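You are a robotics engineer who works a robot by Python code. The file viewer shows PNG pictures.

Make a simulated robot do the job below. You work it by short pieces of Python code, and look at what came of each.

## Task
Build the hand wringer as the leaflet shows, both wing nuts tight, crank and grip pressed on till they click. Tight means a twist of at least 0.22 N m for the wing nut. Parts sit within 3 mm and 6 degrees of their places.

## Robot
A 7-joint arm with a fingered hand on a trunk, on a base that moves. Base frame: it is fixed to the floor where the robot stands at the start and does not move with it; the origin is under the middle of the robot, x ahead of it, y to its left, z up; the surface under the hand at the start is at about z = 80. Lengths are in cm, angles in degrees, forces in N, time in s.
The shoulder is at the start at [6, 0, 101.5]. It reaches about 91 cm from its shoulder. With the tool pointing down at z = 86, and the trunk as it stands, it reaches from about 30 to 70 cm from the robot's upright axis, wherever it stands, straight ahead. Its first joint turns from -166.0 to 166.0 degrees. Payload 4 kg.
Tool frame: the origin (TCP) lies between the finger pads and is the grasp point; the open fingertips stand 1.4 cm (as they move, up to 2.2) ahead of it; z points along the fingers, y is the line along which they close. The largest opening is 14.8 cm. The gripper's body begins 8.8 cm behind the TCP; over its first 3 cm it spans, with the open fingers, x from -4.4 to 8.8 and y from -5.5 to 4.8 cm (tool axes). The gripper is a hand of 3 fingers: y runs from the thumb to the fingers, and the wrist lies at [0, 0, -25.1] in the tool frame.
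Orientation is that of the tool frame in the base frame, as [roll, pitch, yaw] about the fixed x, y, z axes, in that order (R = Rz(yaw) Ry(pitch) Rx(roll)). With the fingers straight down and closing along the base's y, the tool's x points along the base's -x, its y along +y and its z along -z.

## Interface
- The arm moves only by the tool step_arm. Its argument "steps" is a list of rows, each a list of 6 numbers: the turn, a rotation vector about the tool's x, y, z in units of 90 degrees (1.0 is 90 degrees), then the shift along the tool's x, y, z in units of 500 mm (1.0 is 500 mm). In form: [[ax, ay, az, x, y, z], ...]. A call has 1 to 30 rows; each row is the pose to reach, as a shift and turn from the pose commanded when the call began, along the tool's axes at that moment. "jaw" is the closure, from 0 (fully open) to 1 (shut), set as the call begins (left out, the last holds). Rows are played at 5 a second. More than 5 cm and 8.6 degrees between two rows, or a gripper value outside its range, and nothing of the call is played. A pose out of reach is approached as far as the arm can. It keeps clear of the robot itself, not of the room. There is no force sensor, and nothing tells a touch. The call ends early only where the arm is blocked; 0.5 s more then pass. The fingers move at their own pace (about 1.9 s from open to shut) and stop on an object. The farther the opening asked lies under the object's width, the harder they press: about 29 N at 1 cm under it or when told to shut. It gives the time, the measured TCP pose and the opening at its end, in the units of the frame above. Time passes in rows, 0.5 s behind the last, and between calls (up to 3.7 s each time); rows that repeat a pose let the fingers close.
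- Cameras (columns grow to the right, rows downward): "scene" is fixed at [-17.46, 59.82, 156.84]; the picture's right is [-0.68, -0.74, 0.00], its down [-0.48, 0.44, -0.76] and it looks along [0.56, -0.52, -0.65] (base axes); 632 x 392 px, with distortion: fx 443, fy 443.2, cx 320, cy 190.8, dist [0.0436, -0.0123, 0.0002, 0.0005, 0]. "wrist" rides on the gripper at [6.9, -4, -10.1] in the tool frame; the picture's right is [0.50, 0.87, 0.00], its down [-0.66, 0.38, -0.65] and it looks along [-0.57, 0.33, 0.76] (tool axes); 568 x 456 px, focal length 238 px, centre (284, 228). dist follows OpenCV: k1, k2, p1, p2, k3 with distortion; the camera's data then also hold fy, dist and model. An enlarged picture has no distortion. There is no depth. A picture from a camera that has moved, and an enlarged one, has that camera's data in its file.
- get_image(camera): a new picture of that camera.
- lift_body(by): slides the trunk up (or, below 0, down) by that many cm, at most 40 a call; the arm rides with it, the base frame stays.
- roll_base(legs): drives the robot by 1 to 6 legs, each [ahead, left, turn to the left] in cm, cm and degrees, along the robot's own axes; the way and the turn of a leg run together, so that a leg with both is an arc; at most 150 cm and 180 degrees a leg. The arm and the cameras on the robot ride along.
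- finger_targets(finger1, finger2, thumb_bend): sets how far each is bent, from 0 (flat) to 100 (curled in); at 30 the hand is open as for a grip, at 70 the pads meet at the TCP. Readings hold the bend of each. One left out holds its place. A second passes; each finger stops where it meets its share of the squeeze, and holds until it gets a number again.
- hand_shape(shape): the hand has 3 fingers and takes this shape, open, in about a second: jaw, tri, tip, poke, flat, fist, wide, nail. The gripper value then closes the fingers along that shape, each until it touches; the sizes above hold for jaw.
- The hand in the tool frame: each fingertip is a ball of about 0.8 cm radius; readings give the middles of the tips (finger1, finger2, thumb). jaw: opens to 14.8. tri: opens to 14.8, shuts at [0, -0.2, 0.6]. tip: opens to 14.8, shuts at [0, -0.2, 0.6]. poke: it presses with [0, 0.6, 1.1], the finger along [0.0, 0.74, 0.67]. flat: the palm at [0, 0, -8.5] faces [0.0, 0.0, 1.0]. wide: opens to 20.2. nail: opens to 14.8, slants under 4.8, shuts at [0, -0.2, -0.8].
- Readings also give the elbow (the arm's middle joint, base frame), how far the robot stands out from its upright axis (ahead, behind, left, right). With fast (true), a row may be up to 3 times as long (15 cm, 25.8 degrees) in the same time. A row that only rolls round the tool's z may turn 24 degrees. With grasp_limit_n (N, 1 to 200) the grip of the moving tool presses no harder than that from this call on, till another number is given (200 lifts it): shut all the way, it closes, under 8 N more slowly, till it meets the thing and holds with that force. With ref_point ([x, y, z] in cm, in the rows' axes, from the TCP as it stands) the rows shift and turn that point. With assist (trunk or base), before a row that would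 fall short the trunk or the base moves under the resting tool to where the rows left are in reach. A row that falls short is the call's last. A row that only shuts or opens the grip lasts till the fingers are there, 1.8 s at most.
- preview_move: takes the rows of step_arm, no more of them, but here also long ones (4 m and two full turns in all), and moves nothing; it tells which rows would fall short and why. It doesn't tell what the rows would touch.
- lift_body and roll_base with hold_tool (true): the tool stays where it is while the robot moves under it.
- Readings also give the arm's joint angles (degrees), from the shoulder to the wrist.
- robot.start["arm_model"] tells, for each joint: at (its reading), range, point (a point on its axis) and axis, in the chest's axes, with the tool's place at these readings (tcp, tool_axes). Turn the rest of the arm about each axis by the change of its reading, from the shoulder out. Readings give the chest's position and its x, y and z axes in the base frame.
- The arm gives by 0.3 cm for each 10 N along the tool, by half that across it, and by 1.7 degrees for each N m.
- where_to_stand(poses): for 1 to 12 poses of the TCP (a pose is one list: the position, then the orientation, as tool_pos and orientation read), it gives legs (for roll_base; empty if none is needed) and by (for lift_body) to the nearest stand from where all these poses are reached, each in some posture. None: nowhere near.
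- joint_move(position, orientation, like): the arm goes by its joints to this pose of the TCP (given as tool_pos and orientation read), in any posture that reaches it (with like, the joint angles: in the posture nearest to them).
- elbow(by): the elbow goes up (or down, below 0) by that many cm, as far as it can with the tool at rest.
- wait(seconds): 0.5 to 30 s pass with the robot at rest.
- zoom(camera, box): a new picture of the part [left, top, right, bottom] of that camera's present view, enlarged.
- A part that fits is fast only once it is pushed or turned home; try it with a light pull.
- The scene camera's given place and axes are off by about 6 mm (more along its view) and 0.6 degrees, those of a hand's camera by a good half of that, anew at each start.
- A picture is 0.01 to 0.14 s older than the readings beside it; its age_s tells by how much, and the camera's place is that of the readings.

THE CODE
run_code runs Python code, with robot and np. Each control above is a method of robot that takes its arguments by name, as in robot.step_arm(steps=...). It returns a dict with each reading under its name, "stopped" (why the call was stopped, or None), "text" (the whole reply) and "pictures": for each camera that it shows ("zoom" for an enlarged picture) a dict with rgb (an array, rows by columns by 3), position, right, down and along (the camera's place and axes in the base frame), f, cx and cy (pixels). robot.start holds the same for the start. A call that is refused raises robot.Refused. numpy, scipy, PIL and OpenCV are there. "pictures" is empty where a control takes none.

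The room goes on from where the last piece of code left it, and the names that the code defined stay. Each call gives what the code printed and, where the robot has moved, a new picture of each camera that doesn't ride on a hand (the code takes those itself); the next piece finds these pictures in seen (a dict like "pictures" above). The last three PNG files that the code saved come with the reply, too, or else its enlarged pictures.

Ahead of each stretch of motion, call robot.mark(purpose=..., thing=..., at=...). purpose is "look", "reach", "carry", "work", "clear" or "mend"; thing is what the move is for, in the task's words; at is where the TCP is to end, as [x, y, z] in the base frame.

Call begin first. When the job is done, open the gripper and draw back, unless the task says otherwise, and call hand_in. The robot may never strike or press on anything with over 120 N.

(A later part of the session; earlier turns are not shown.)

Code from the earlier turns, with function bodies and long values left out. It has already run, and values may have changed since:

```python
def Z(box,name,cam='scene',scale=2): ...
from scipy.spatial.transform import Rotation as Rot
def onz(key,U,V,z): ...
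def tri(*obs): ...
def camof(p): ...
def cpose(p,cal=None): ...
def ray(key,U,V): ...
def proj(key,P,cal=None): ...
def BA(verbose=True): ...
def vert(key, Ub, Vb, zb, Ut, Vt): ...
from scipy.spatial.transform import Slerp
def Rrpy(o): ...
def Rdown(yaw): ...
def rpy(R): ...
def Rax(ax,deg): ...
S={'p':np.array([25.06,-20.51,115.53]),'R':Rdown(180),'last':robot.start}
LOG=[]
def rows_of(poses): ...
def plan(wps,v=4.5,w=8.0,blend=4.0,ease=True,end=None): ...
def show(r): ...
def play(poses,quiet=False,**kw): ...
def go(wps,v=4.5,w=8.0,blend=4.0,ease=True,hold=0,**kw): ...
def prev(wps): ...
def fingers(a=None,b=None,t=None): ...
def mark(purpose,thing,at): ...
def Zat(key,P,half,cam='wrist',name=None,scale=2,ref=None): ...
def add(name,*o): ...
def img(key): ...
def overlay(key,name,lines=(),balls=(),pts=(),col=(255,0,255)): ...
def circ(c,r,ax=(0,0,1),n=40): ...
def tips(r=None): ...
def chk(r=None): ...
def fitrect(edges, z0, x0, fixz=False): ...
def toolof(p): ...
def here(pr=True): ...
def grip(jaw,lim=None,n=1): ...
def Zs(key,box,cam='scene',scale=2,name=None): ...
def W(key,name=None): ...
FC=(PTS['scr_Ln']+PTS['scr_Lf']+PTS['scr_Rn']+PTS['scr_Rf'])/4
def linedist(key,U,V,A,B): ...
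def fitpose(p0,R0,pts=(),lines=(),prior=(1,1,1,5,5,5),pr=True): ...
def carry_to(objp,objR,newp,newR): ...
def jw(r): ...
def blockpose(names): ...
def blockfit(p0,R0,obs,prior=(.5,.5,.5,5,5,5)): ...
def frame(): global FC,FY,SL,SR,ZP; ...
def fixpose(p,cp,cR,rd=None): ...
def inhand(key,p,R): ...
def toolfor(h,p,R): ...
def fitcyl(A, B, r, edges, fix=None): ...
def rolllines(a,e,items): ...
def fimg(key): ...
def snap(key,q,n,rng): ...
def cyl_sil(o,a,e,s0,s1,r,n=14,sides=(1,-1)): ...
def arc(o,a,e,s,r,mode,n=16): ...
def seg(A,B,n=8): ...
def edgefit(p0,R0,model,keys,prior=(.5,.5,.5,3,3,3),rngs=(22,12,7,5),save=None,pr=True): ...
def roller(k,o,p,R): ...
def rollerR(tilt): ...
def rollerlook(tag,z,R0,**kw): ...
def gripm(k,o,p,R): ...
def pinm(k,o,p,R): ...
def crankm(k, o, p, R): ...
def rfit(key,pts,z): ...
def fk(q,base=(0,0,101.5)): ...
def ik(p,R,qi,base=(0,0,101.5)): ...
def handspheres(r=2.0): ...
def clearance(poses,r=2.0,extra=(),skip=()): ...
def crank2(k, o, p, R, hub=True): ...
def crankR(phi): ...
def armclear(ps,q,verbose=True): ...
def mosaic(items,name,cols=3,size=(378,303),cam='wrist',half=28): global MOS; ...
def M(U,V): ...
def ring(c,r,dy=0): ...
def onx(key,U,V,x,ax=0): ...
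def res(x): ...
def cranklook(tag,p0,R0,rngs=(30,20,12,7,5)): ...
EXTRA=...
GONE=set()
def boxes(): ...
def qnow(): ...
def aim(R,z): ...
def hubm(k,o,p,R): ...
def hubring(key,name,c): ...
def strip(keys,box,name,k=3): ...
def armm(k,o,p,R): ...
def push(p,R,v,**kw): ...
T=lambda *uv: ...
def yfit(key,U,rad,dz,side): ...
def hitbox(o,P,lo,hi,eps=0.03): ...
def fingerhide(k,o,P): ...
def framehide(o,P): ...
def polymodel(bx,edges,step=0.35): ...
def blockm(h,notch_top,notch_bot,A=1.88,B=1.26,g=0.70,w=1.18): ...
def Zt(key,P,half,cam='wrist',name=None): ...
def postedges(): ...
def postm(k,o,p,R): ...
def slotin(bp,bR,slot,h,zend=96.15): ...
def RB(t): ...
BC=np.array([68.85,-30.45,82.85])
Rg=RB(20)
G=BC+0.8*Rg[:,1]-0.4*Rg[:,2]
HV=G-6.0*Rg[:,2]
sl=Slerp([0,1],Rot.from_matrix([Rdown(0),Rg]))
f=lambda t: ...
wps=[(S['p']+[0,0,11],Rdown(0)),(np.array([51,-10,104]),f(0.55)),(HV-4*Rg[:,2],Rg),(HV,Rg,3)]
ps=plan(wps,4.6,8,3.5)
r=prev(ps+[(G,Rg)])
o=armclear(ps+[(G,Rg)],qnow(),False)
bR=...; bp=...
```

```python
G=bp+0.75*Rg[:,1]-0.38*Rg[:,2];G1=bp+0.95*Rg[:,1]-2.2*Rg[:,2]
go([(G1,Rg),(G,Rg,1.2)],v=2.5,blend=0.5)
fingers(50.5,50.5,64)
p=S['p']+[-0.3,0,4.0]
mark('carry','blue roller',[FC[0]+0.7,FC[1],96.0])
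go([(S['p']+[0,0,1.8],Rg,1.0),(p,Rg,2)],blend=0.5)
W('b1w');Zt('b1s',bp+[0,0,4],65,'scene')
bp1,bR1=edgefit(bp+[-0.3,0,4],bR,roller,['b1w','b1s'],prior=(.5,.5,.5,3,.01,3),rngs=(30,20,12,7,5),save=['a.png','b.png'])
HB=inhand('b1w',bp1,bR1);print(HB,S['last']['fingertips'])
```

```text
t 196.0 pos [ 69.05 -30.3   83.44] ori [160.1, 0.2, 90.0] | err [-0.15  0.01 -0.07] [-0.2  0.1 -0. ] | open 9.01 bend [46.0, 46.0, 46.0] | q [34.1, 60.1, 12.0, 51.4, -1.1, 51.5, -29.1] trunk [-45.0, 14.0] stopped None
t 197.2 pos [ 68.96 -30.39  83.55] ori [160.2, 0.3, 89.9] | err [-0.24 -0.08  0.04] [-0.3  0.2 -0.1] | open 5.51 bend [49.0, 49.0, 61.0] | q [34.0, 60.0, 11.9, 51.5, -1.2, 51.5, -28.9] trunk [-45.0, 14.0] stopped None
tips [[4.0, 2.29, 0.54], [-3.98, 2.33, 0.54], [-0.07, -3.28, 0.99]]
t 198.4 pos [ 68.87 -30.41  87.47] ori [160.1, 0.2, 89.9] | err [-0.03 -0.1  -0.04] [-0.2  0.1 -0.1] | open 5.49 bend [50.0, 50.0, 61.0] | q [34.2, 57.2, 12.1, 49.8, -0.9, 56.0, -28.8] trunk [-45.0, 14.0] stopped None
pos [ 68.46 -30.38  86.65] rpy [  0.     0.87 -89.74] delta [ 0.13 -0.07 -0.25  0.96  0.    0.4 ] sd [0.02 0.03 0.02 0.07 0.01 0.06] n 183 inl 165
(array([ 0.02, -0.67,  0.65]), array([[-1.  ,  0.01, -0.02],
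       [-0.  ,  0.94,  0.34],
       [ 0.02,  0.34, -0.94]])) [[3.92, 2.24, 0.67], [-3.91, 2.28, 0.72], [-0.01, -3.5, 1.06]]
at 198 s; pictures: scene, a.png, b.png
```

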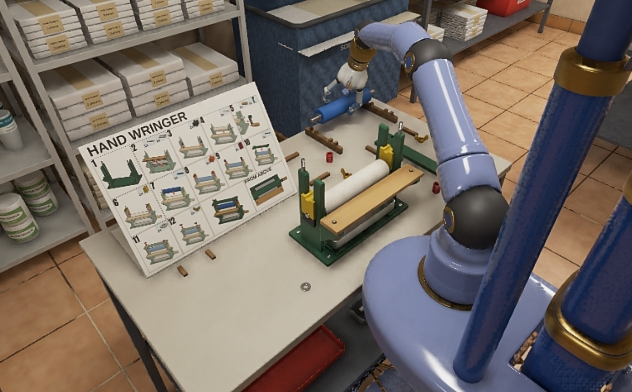

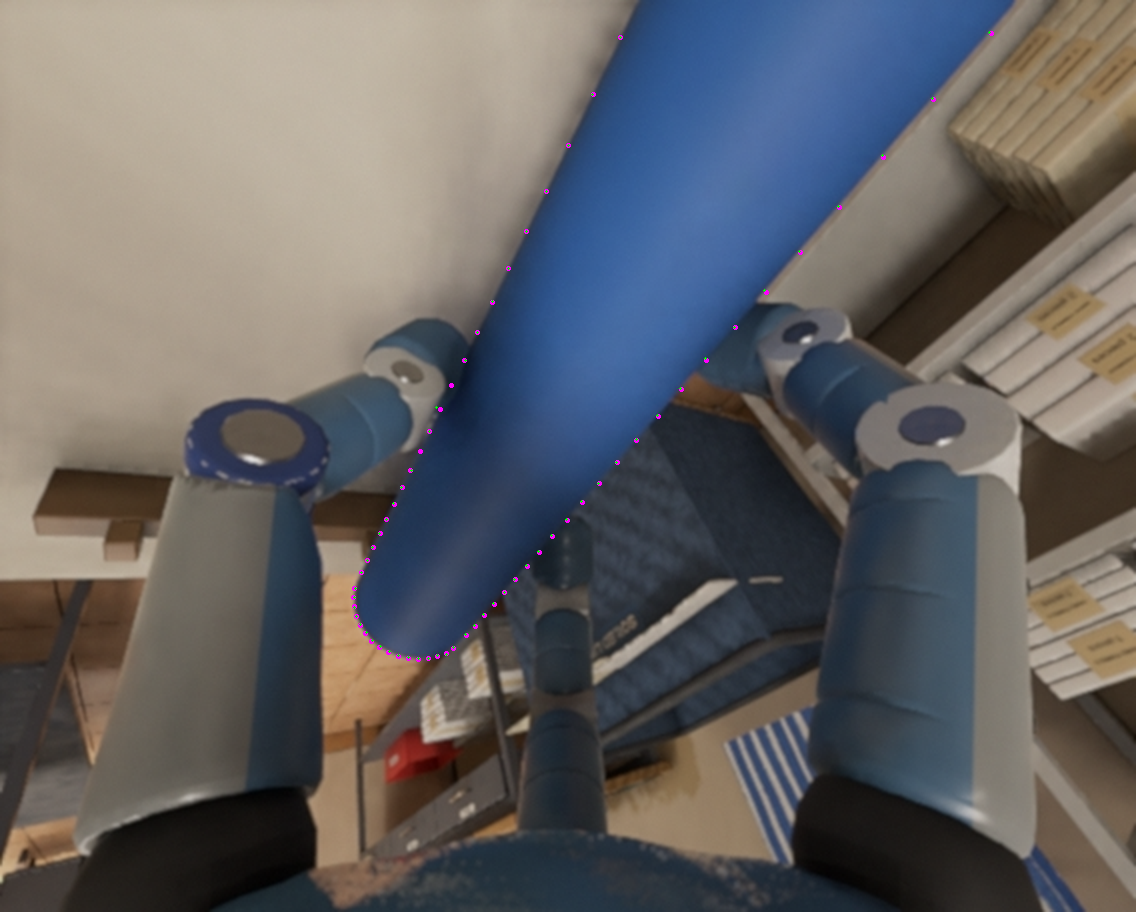

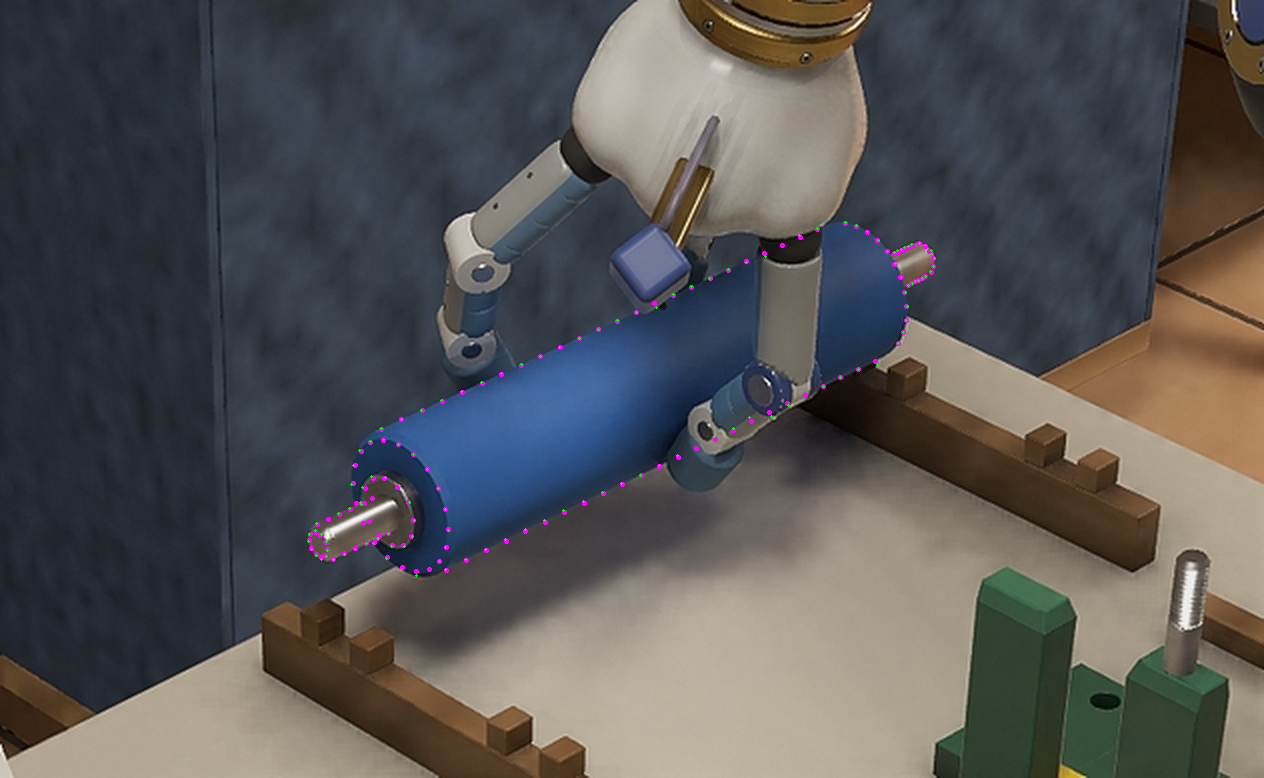

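```python
GONE.add('blue')
EXTRA['yelL']=([33.4,11.85,90],[37.2,14.4,95.8]);EXTRA['yelR']=([33.4,-13.15,90],[37.2,-10.6,95.8])
Rr=Rax([0,1,0],20)@rollerR(0)
tgt=np.array([FC[0],FC[1],97.9])
ph,Rh=toolfor(HB,tgt,Rr);print(ph,rpy(Rh))
sl=Slerp([0,1],Rot.from_matrix([S['R'],Rh]));f=lambda t:sl([t]).as_matrix()[0]
wps=[(np.array([61,-23,98]),f(0.3)),(np.array([45,-5,108.3]),f(0.9)),(ph+[0,0,10],Rh),(ph+[0,0,4],Rh,2.2),(ph,Rh,1.6)]
ps=plan(wps,3.8,6,3)
ex=[(HB[0]+HB[1][:,0]*s,2.4) for s in np.linspace(-8.6,8.6,9)]+[(HB[0]+HB[1][:,0]*s,0.6) for s in (-13.5,-12.5,-11.5,11.5,12.5,13.5)]
clearance(ps,r=[4.5,4.5,3.5],extra=ex);r=prev(ps);o=armclear(ps,qnow(),False)
assert 'every row' in r['text'] and min(a[2] for a in o)>3
play(ps)
bp2,bR2=rollerlook('B2',97.9,Rr,rngs=(36,24,14,8,5))
print(bp2-bR2[:,0]*12.5,bp2+bR2[:,0]*12.5)
```

```text
[35.98  0.61 98.55] [-179.91    1.06   90.  ]
{'cheekL': (-0.6, 17), 'studL': (1.3, 16), 'cheekR': (-0.6, 17), 'studR': (1.3, 16), 'board': (3.8, 19), 'roller': (2.4, 19), 'yelL': (1.0, 19), 'yelR': (1.0, 19)} 20
every row is in reach
fingertips at the last pose, as now bent (base frame): [[38.3, 4.5, 97.9], [38.3, -3.3, 97.9], [32.5, 0.6, 97.4]]
t 202.9 pos [35.9   0.46 98.58] ori [179.8, 1.2, 89.9] | err [-0.08 -0.15  0.03] [-0.14 -0.29 -0.1 ] | open 5.37 bend [51.0, 51.0, 61.0] | q [16.9, -7.3, 17.4, 124.6, 1.2, 62.2, -0.1] trunk [-45.0, 14.0] stopped None
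pos [35.25  0.65 97.68] rpy [-20.     0.27 -89.82] delta [-0.07  0.03 -0.22  0.28  0.    0.22] sd [0.01 0.02 0.01 0.05 0.01 0.04] n 175 inl 158
[35.21 13.15 97.73] [ 35.29 -11.85  97.62]
at 203 s; pictures: scene, a.png, b.png, c.png
```

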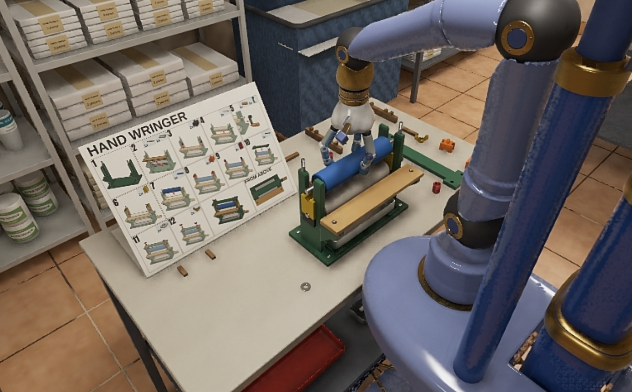

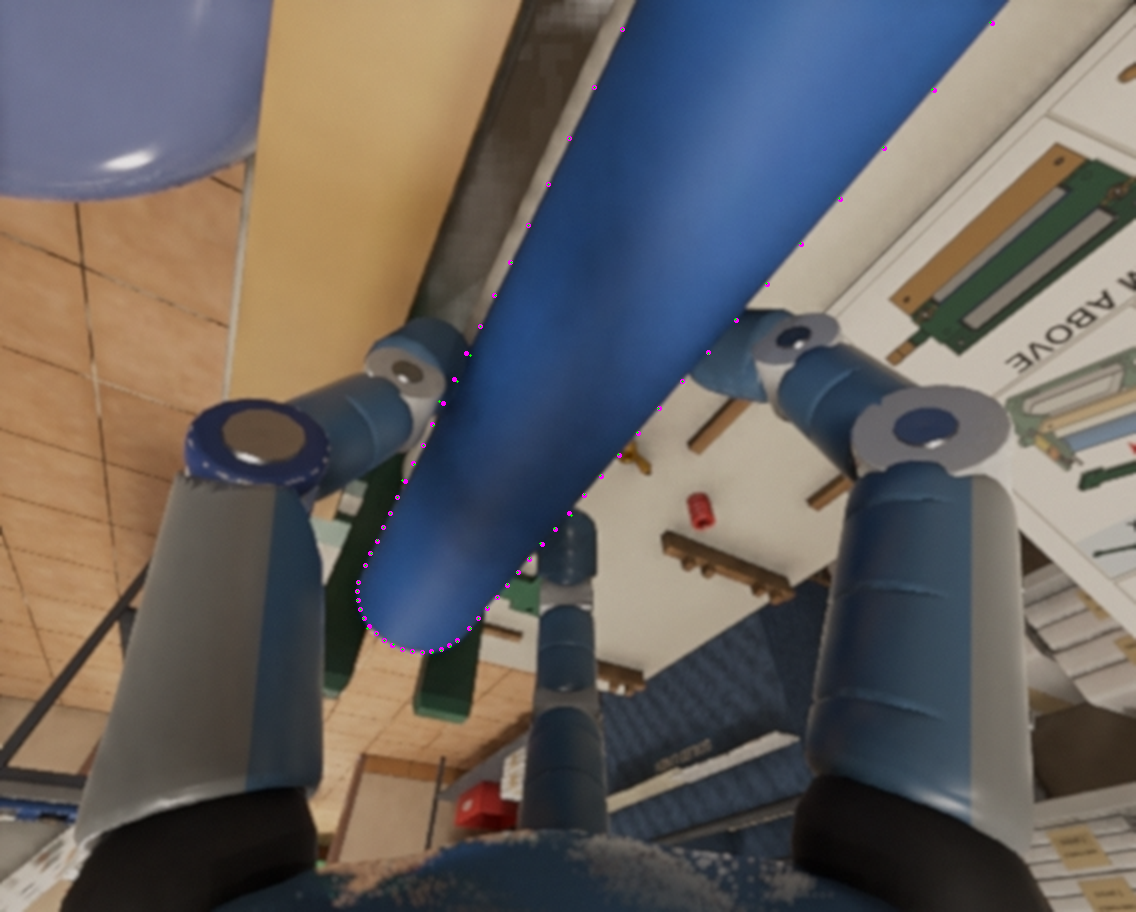

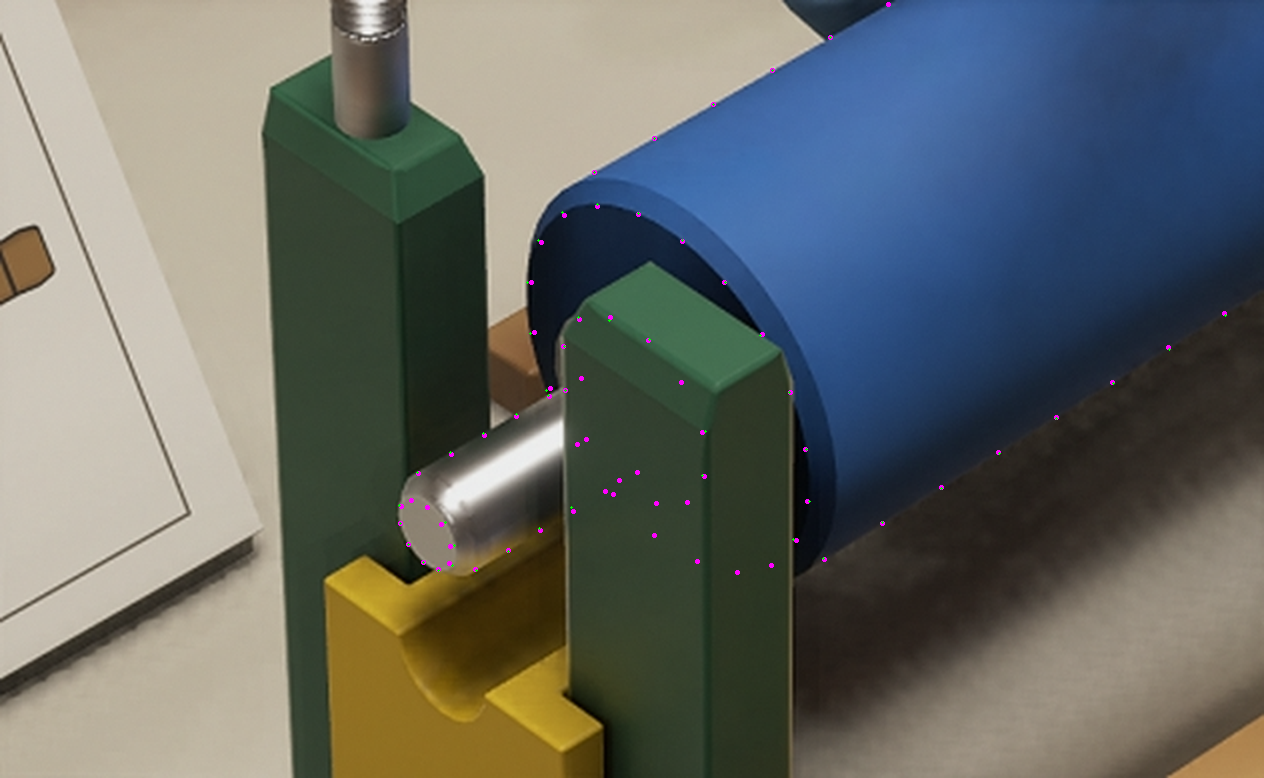

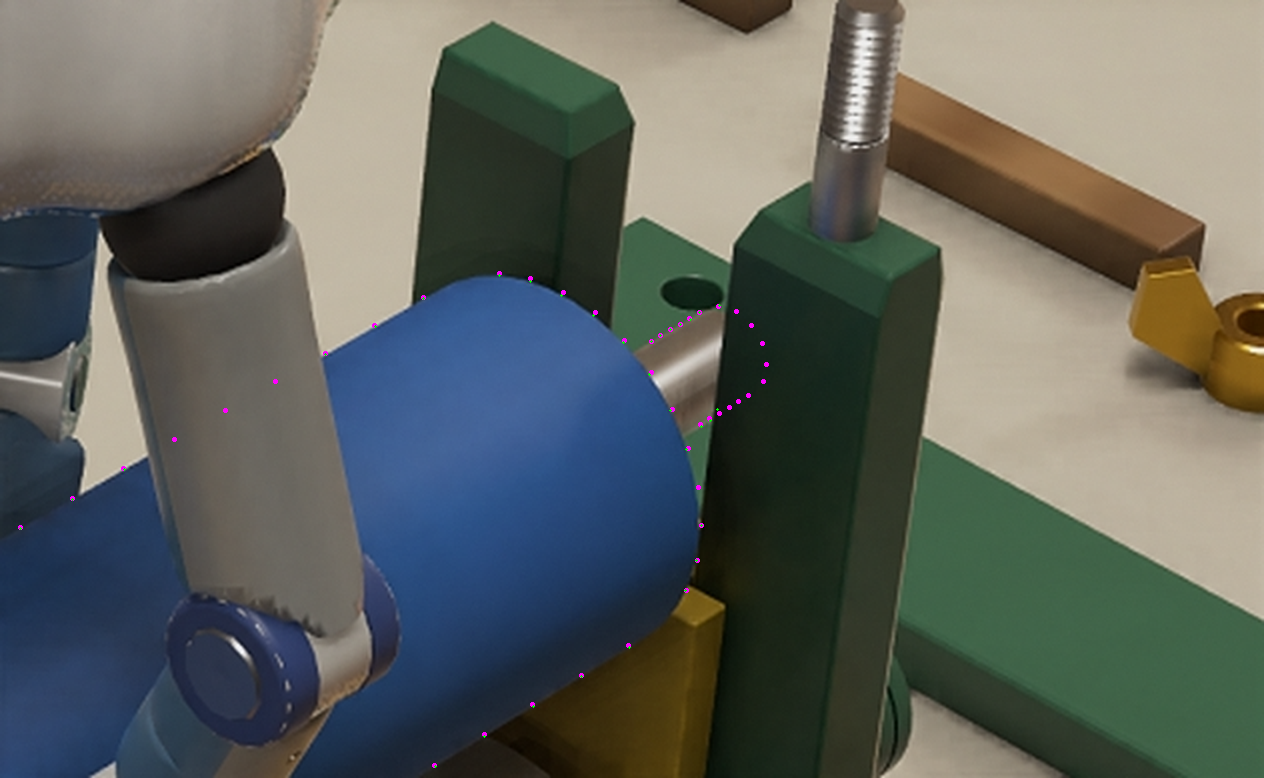

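```python
p1,R1=carry_to(bp2,bR2,[35.32,0.63,97.1],Rr);p2=p1-[0,0,1.42]
go([(p1,R1,0.6),(p2,R1,0.5)],blend=0.05)
bp3,bR3=rollerlook('B3',95.75,Rr,rngs=(20,12,7,5))
print(bp3-bR3[:,0]*12.5,bp3+bR3[:,0]*12.5)
```

```text
t 204.4 pos [35.73  0.48 97.04] ori [-179.7, 1.3, 89.9] | err [-0.32 -0.11  0.49] [0.04 0.21 0.11] | open 5.52 bend [49.0, 48.0, 62.0] | q [16.7, -6.0, 17.7, 126.2, 0.6, 59.8, 0.7] trunk [-45.0, 14.0] stopped None
pos [35.48  0.42 95.82] rpy [-20.    -0.31 -90.2 ] delta [ 0.17 -0.2   0.07 -0.3   0.   -0.16] sd [0.01 0.03 0.02 0.11 0.01 0.08] n 103 inl 78
[35.53 12.92 95.75] [ 35.44 -12.08  95.88]
at 204 s; pictures: scene, a.png, b.png, c.png
```

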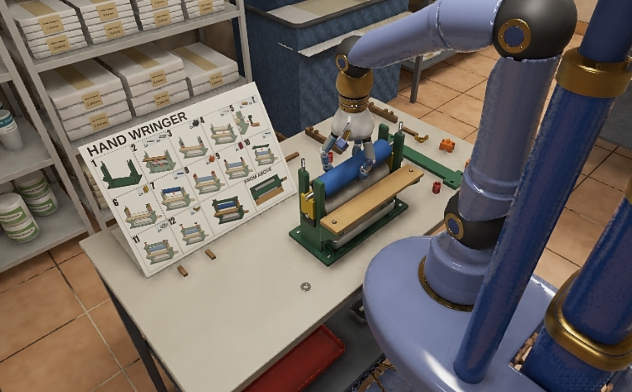

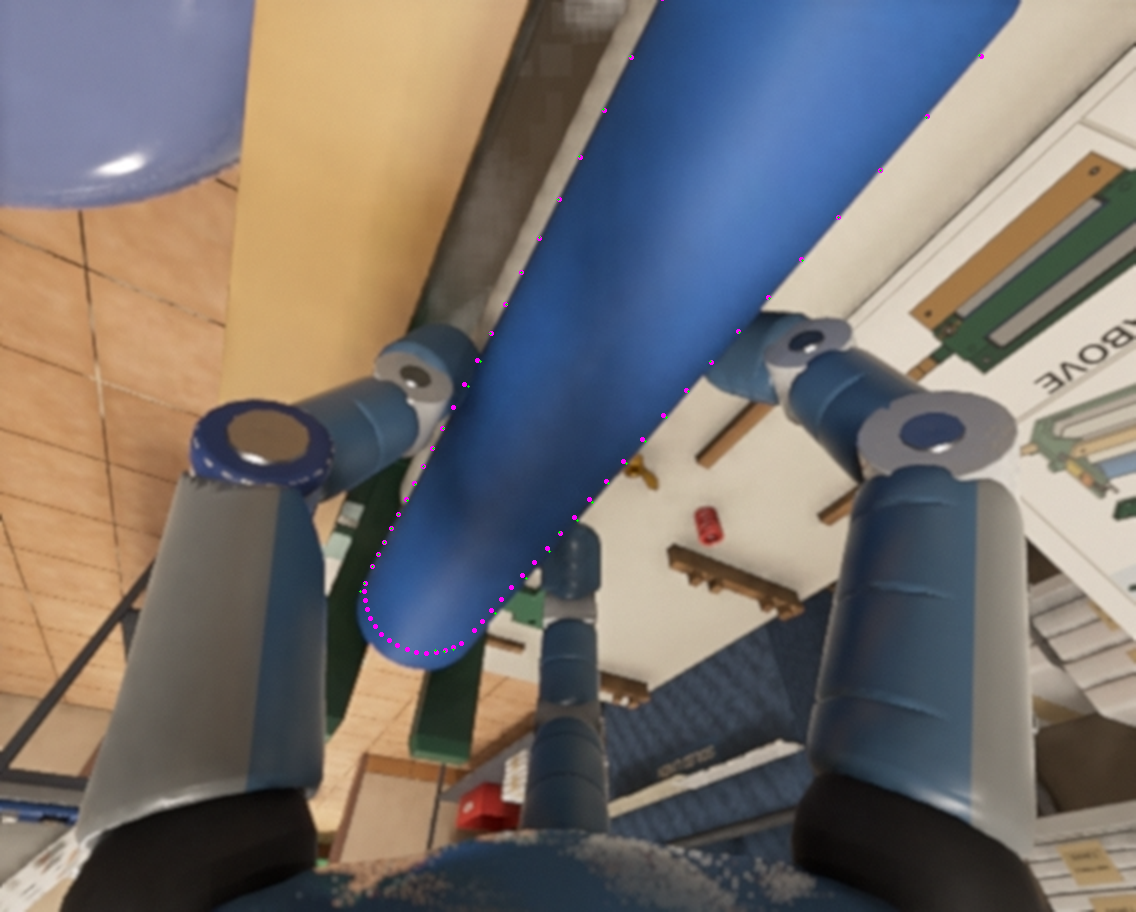

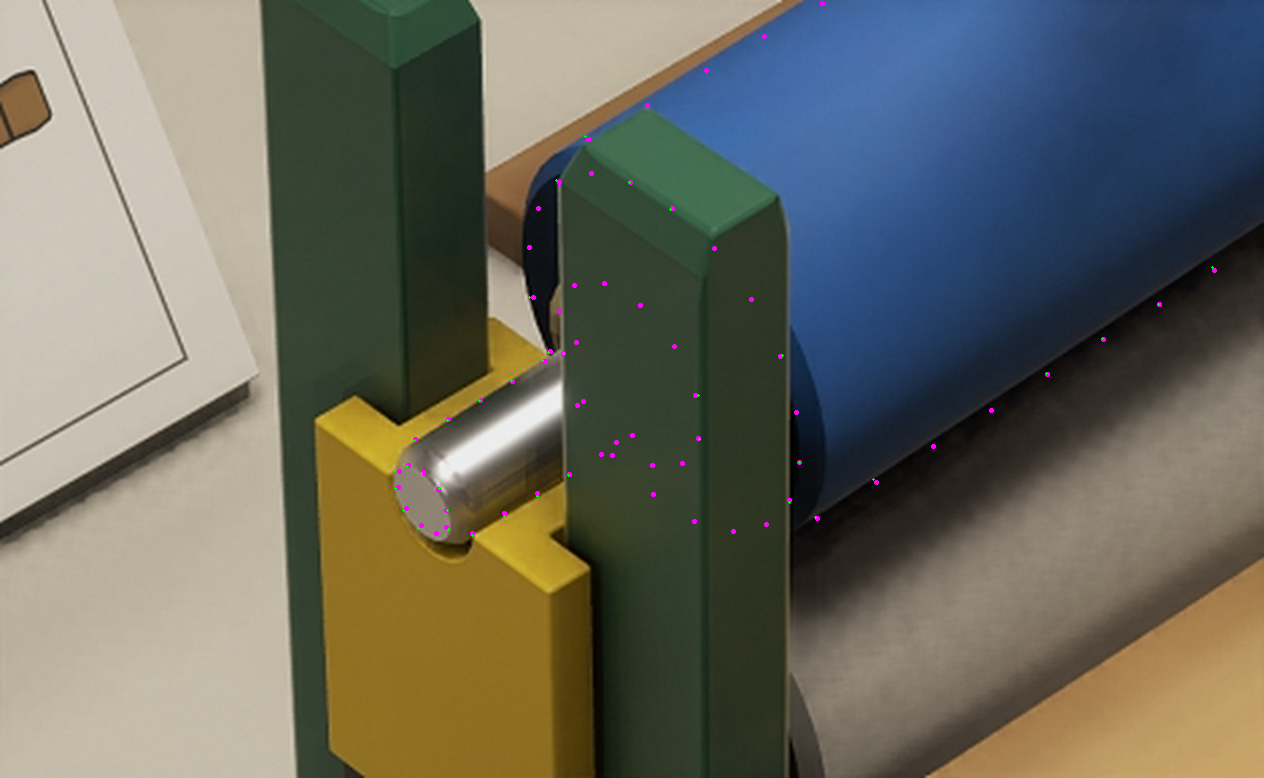

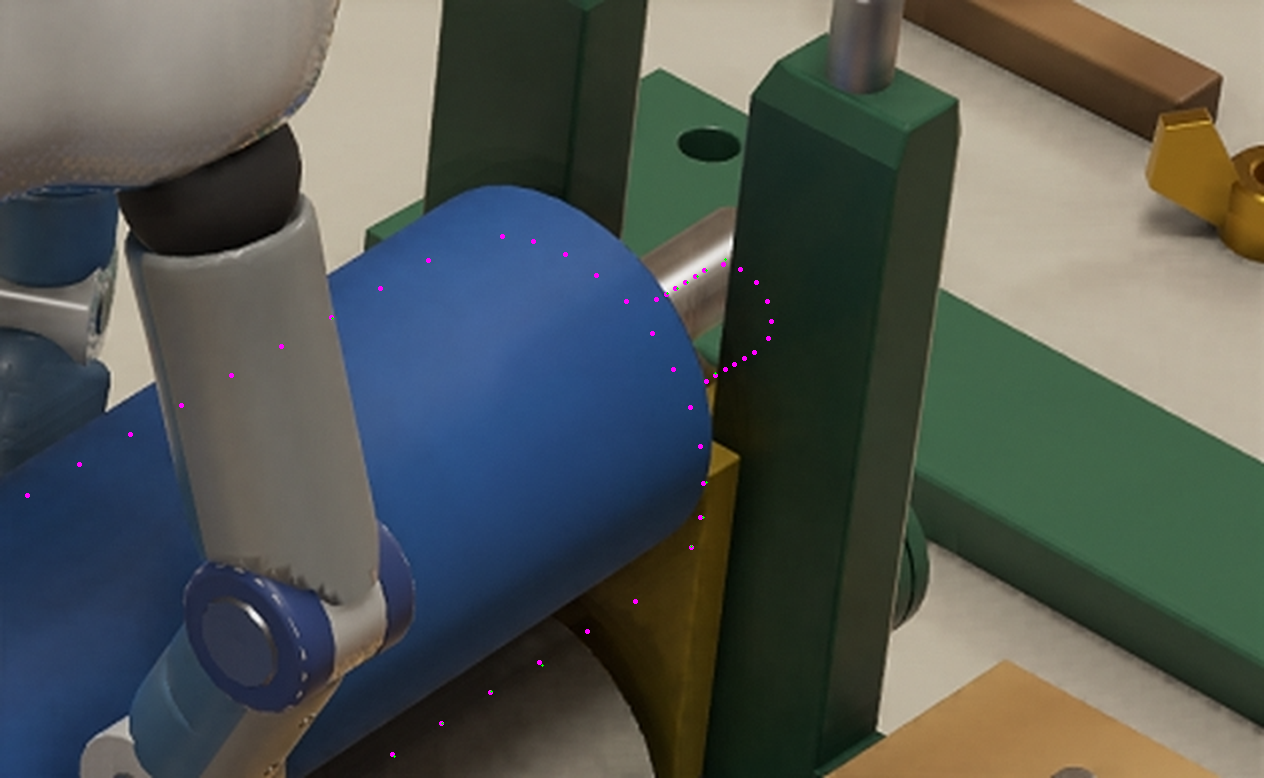

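```python
bp3,bR3=edgefit(FC+[0,0,96.3],Rax([1,0,0],-2)@Rr,roller,['wB3','sB3a','sB3b'],prior=(.5,.5,.5,3,.01,3),rngs=(16,10,7,5),save=['a.png','b.png','c.png'])
print(bp3-bR3[:,0]*11.05,bp3+bR3[:,0]*11.05)
print('left yellow corner',onx('sB3a',552,594,33.44),'left end',onx('sB3a',422,500,35.32),'right yellow inner corner',onx('sB3b',712,470,33.43),onx('sB2b',695,622,33.43))
```

```text
pos [35.43  0.45 96.26] rpy [-20.    -2.21 -90.25] delta [ 0.12 -0.17 -0.04 -0.2  -0.   -0.21] sd [0.01 0.02 0.01 0.06 0.01 0.05] n 136 inl 115
[35.48 11.5  95.83] [ 35.38 -10.59  96.68]
left yellow corner [33.44 14.47 95.8 ] left end [35.32 14.61 95.98] right yellow inner corner [ 33.43 -10.56  95.9 ] [ 33.43 -10.56  95.85]
at 204 s; pictures: a.png, b.png, c.png
```

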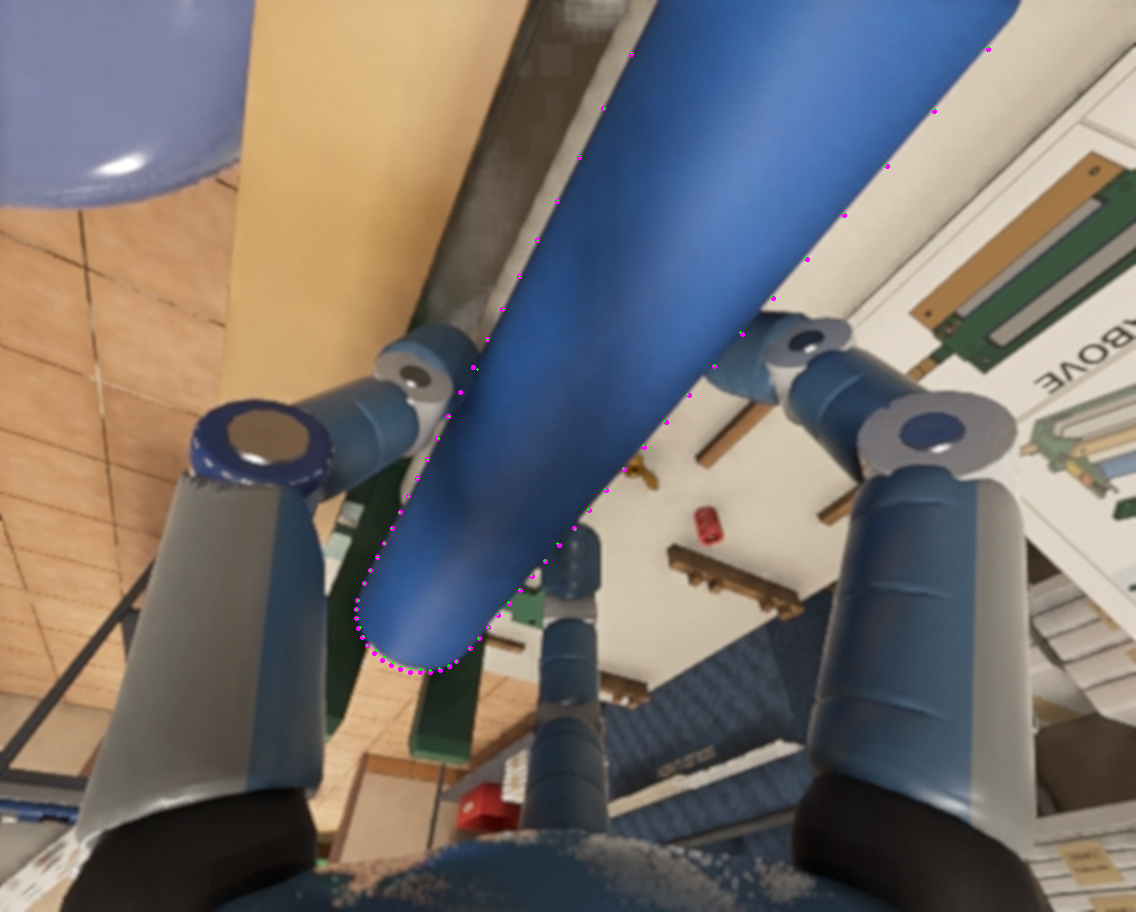

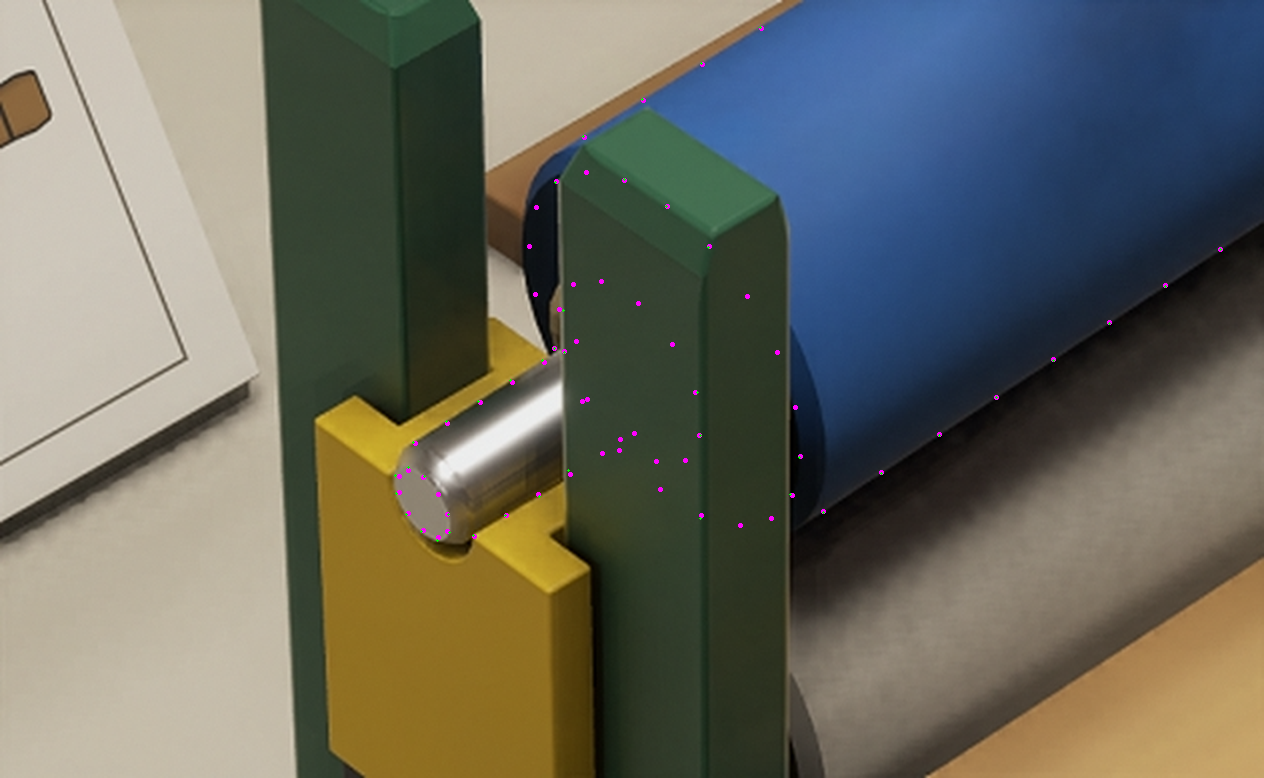

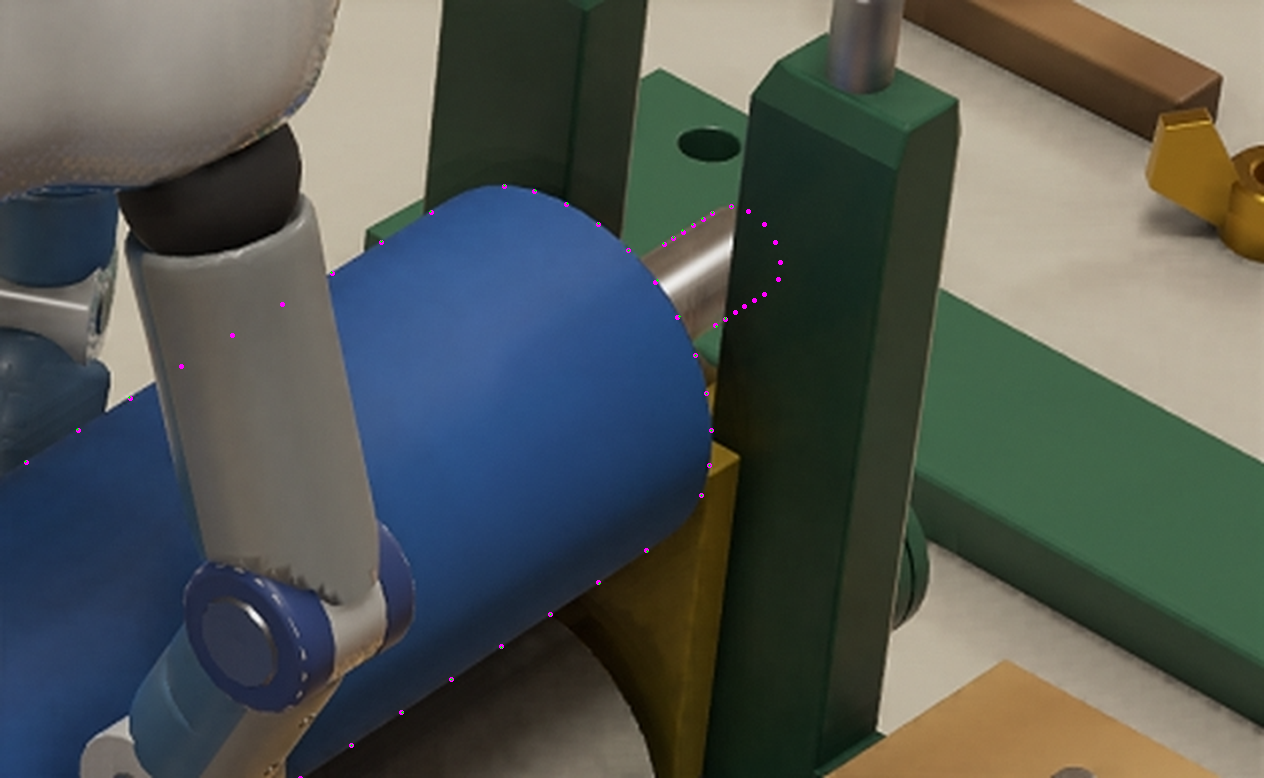

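```python
p0=S['p'].copy();R1=Rax([1,0,0],0.8)@S['R']
mark('mend','blue roller',p0+[0,0.3,0.1])
go([(p0+[-0.05,0.05,0.6],S['R']),(p0+[-0.05,0.32,0.6],S['R']),(p0+[-0.05,0.30,0.12],R1)],v=0.3,blend=0.1)
W('wB4');Zat('sB4a',FC+[0,11,95.75],32,'scene');Zat('sB4b',FC+[0,-12,95.75],32,'scene')
bp4,bR4=edgefit(FC+[0,0.1,95.85],Rr,roller,['wB4','sB4a','sB4b'],prior=(.5,.5,.5,3,.01,3),rngs=(24,16,10,7,5),save=['a.png','b.png','c.png'])
print(bp4-bR4[:,0]*11.05,bp4+bR4[:,0]*11.05)
```

```text
t 206.1 pos [35.92  0.86 96.88] ori [-179.8, 0.5, 89.9] | err [-0.08 -0.03  0.21] [0.04 0.11 0.12] | open 5.44 bend [49.0, 48.0, 62.0] | q [16.6, -5.9, 17.6, 126.4, 1.4, 59.5, 0.2] trunk [-45.0, 14.0] stopped None
pos [35.67  0.75 96.01] rpy [-20.    -0.94 -89.68] delta [ 0.35  0.03  0.16 -0.93 -0.    0.36] sd [0.01 0.02 0.01 0.07 0.01 0.05] n 141 inl 132
[35.61 11.8  95.82] [ 35.73 -10.3   96.19]
at 206 s; pictures: scene, a.png, b.png, c.png
```

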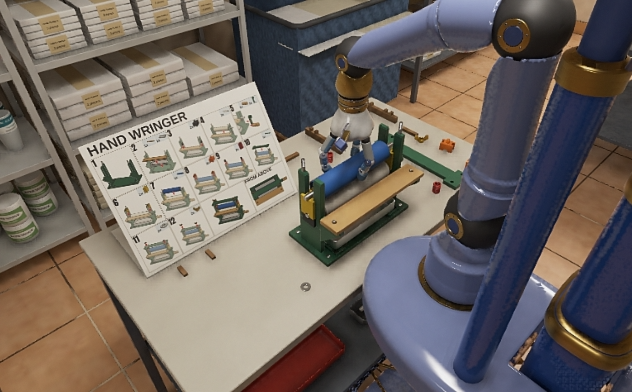

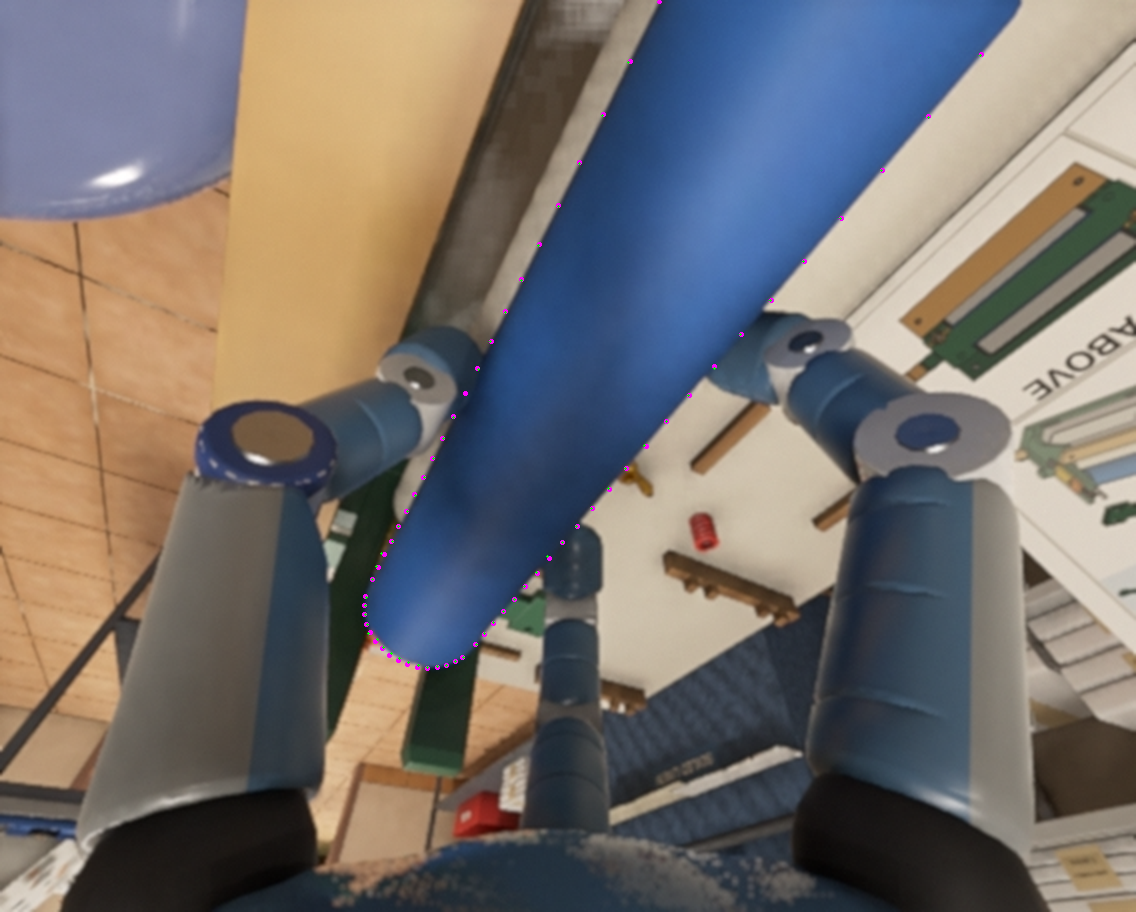

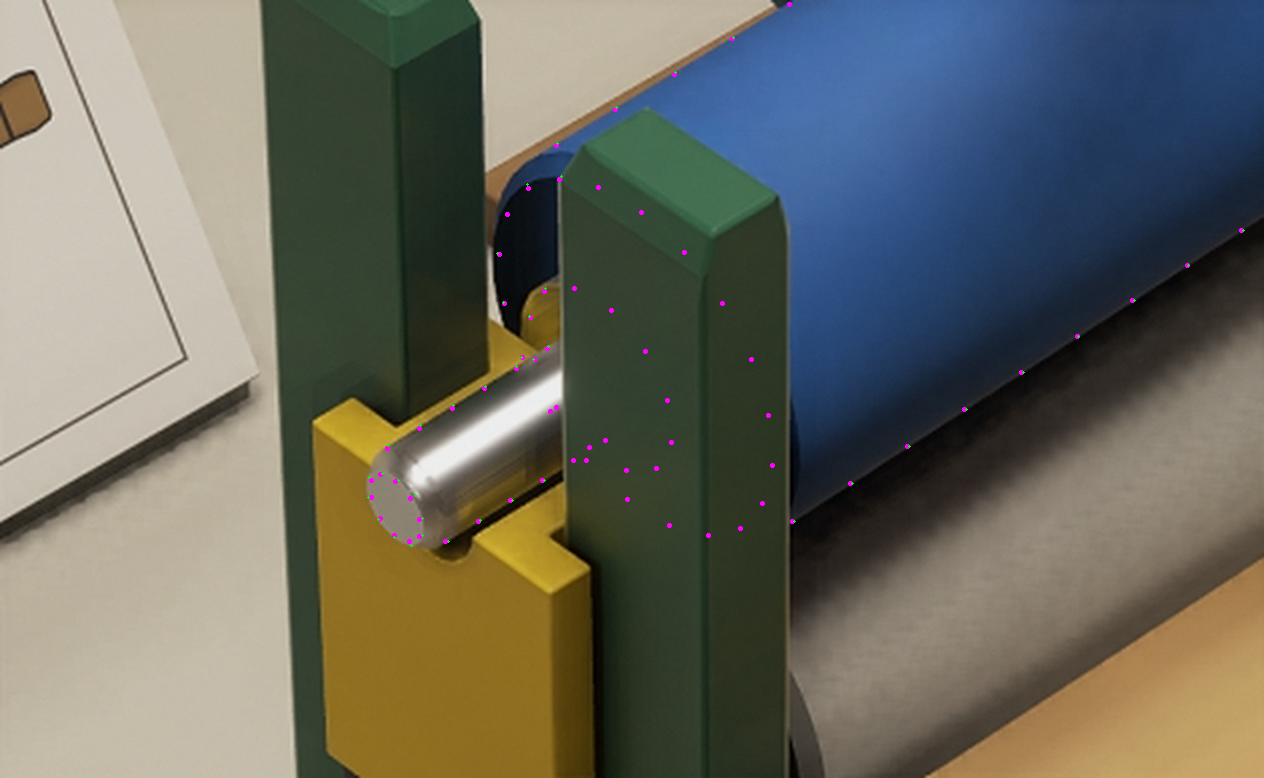

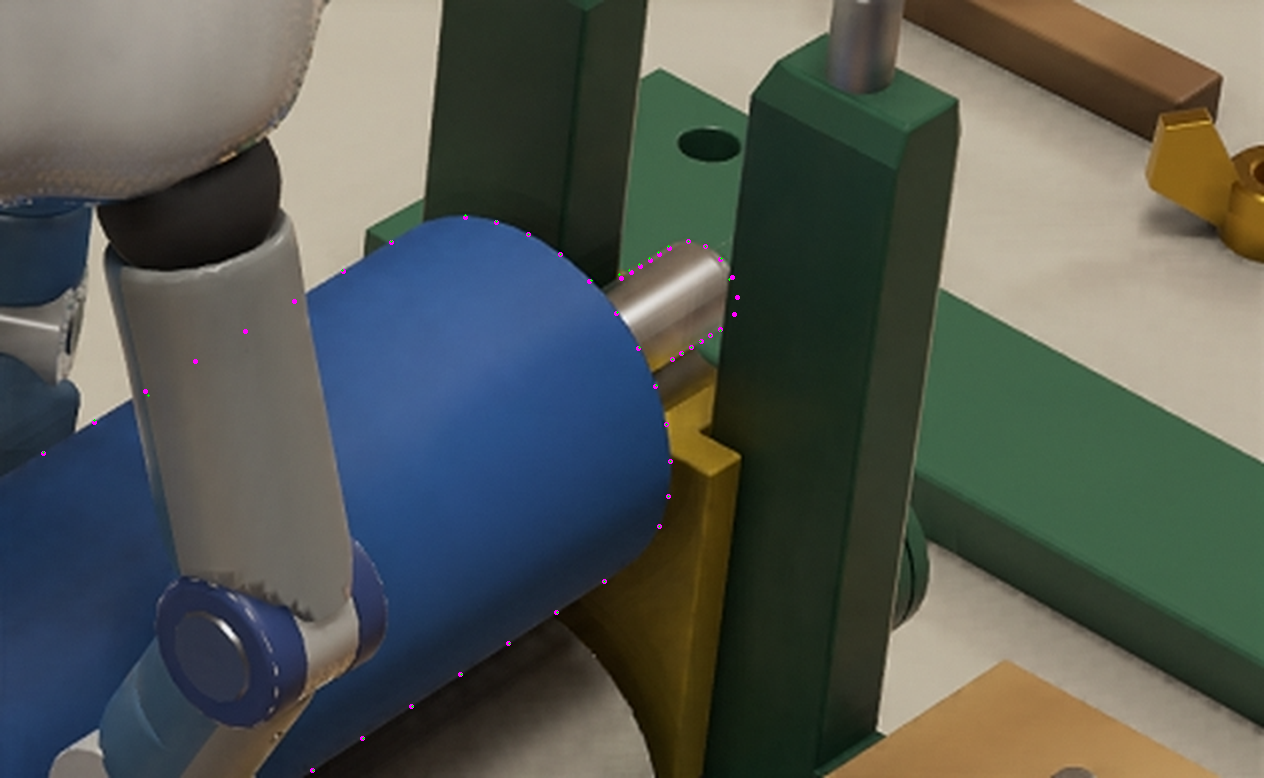

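```python
mark('carry','blue roller',S['p']+[-0.32,-0.05,0])
go([(S['p']+[-0.33,-0.05,0.0],Rax([1,0,0],0.4)@S['R'])],v=0.3)
mark('clear','blue roller',S['p']+[0,0,8])
fingers(46,46,53)
W('wB5');Zat('sB5a',FC+[0,11,95.75],32,'scene');Zat('sB5b',FC+[0,-12,95.75],32,'scene')
bp5,bR5=edgefit(FC+[0,0.1,95.8],Rr,roller,['wB5','sB5a','sB5b'],prior=(.5,.5,.5,3,.01,3),rngs=(24,16,10,7,5),save=['a.png','b.png','c.png'])
print(bp5-bR5[:,0]*11.05,bp5+bR5[:,0]*11.05)
```

```text
t 207.0 pos [35.63  0.84 96.7 ] ori [-179.8, 0.0, 89.9] | err [-0.04 -0.    0.03] [0.14 0.11 0.12] | open 5.53 bend [48.0, 48.0, 62.0] | q [16.8, -6.3, 17.1, 127.0, 2.1, 59.1, -0.7] trunk [-45.0, 14.0] stopped None
t 208.3 pos [35.7   0.88 96.58] ori [-179.9, 0.1, 89.9] | err [ 0.03  0.04 -0.09] [0.04 0.01 0.12] | open 6.57 bend [46.0, 46.0, 53.0] | q [16.7, -6.1, 17.2, 126.9, 2.0, 59.1, -0.5] trunk [-45.0, 14.0] stopped None
tips [[4.54, 2.76, 0.6], [-4.66, 2.67, 0.62], [-0.04, -4.05, 0.61]]
pos [35.15  0.82 95.85] rpy [-20.    -0.11 -89.83] delta [-0.16  0.1   0.05 -0.09  0.    0.22] sd [0.01 0.02 0.01 0.06 0.01 0.05] n 132 inl 119
[35.12 11.87 95.82] [ 35.18 -10.23  95.87]
at 209 s; pictures: scene, a.png, b.png, c.png
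```

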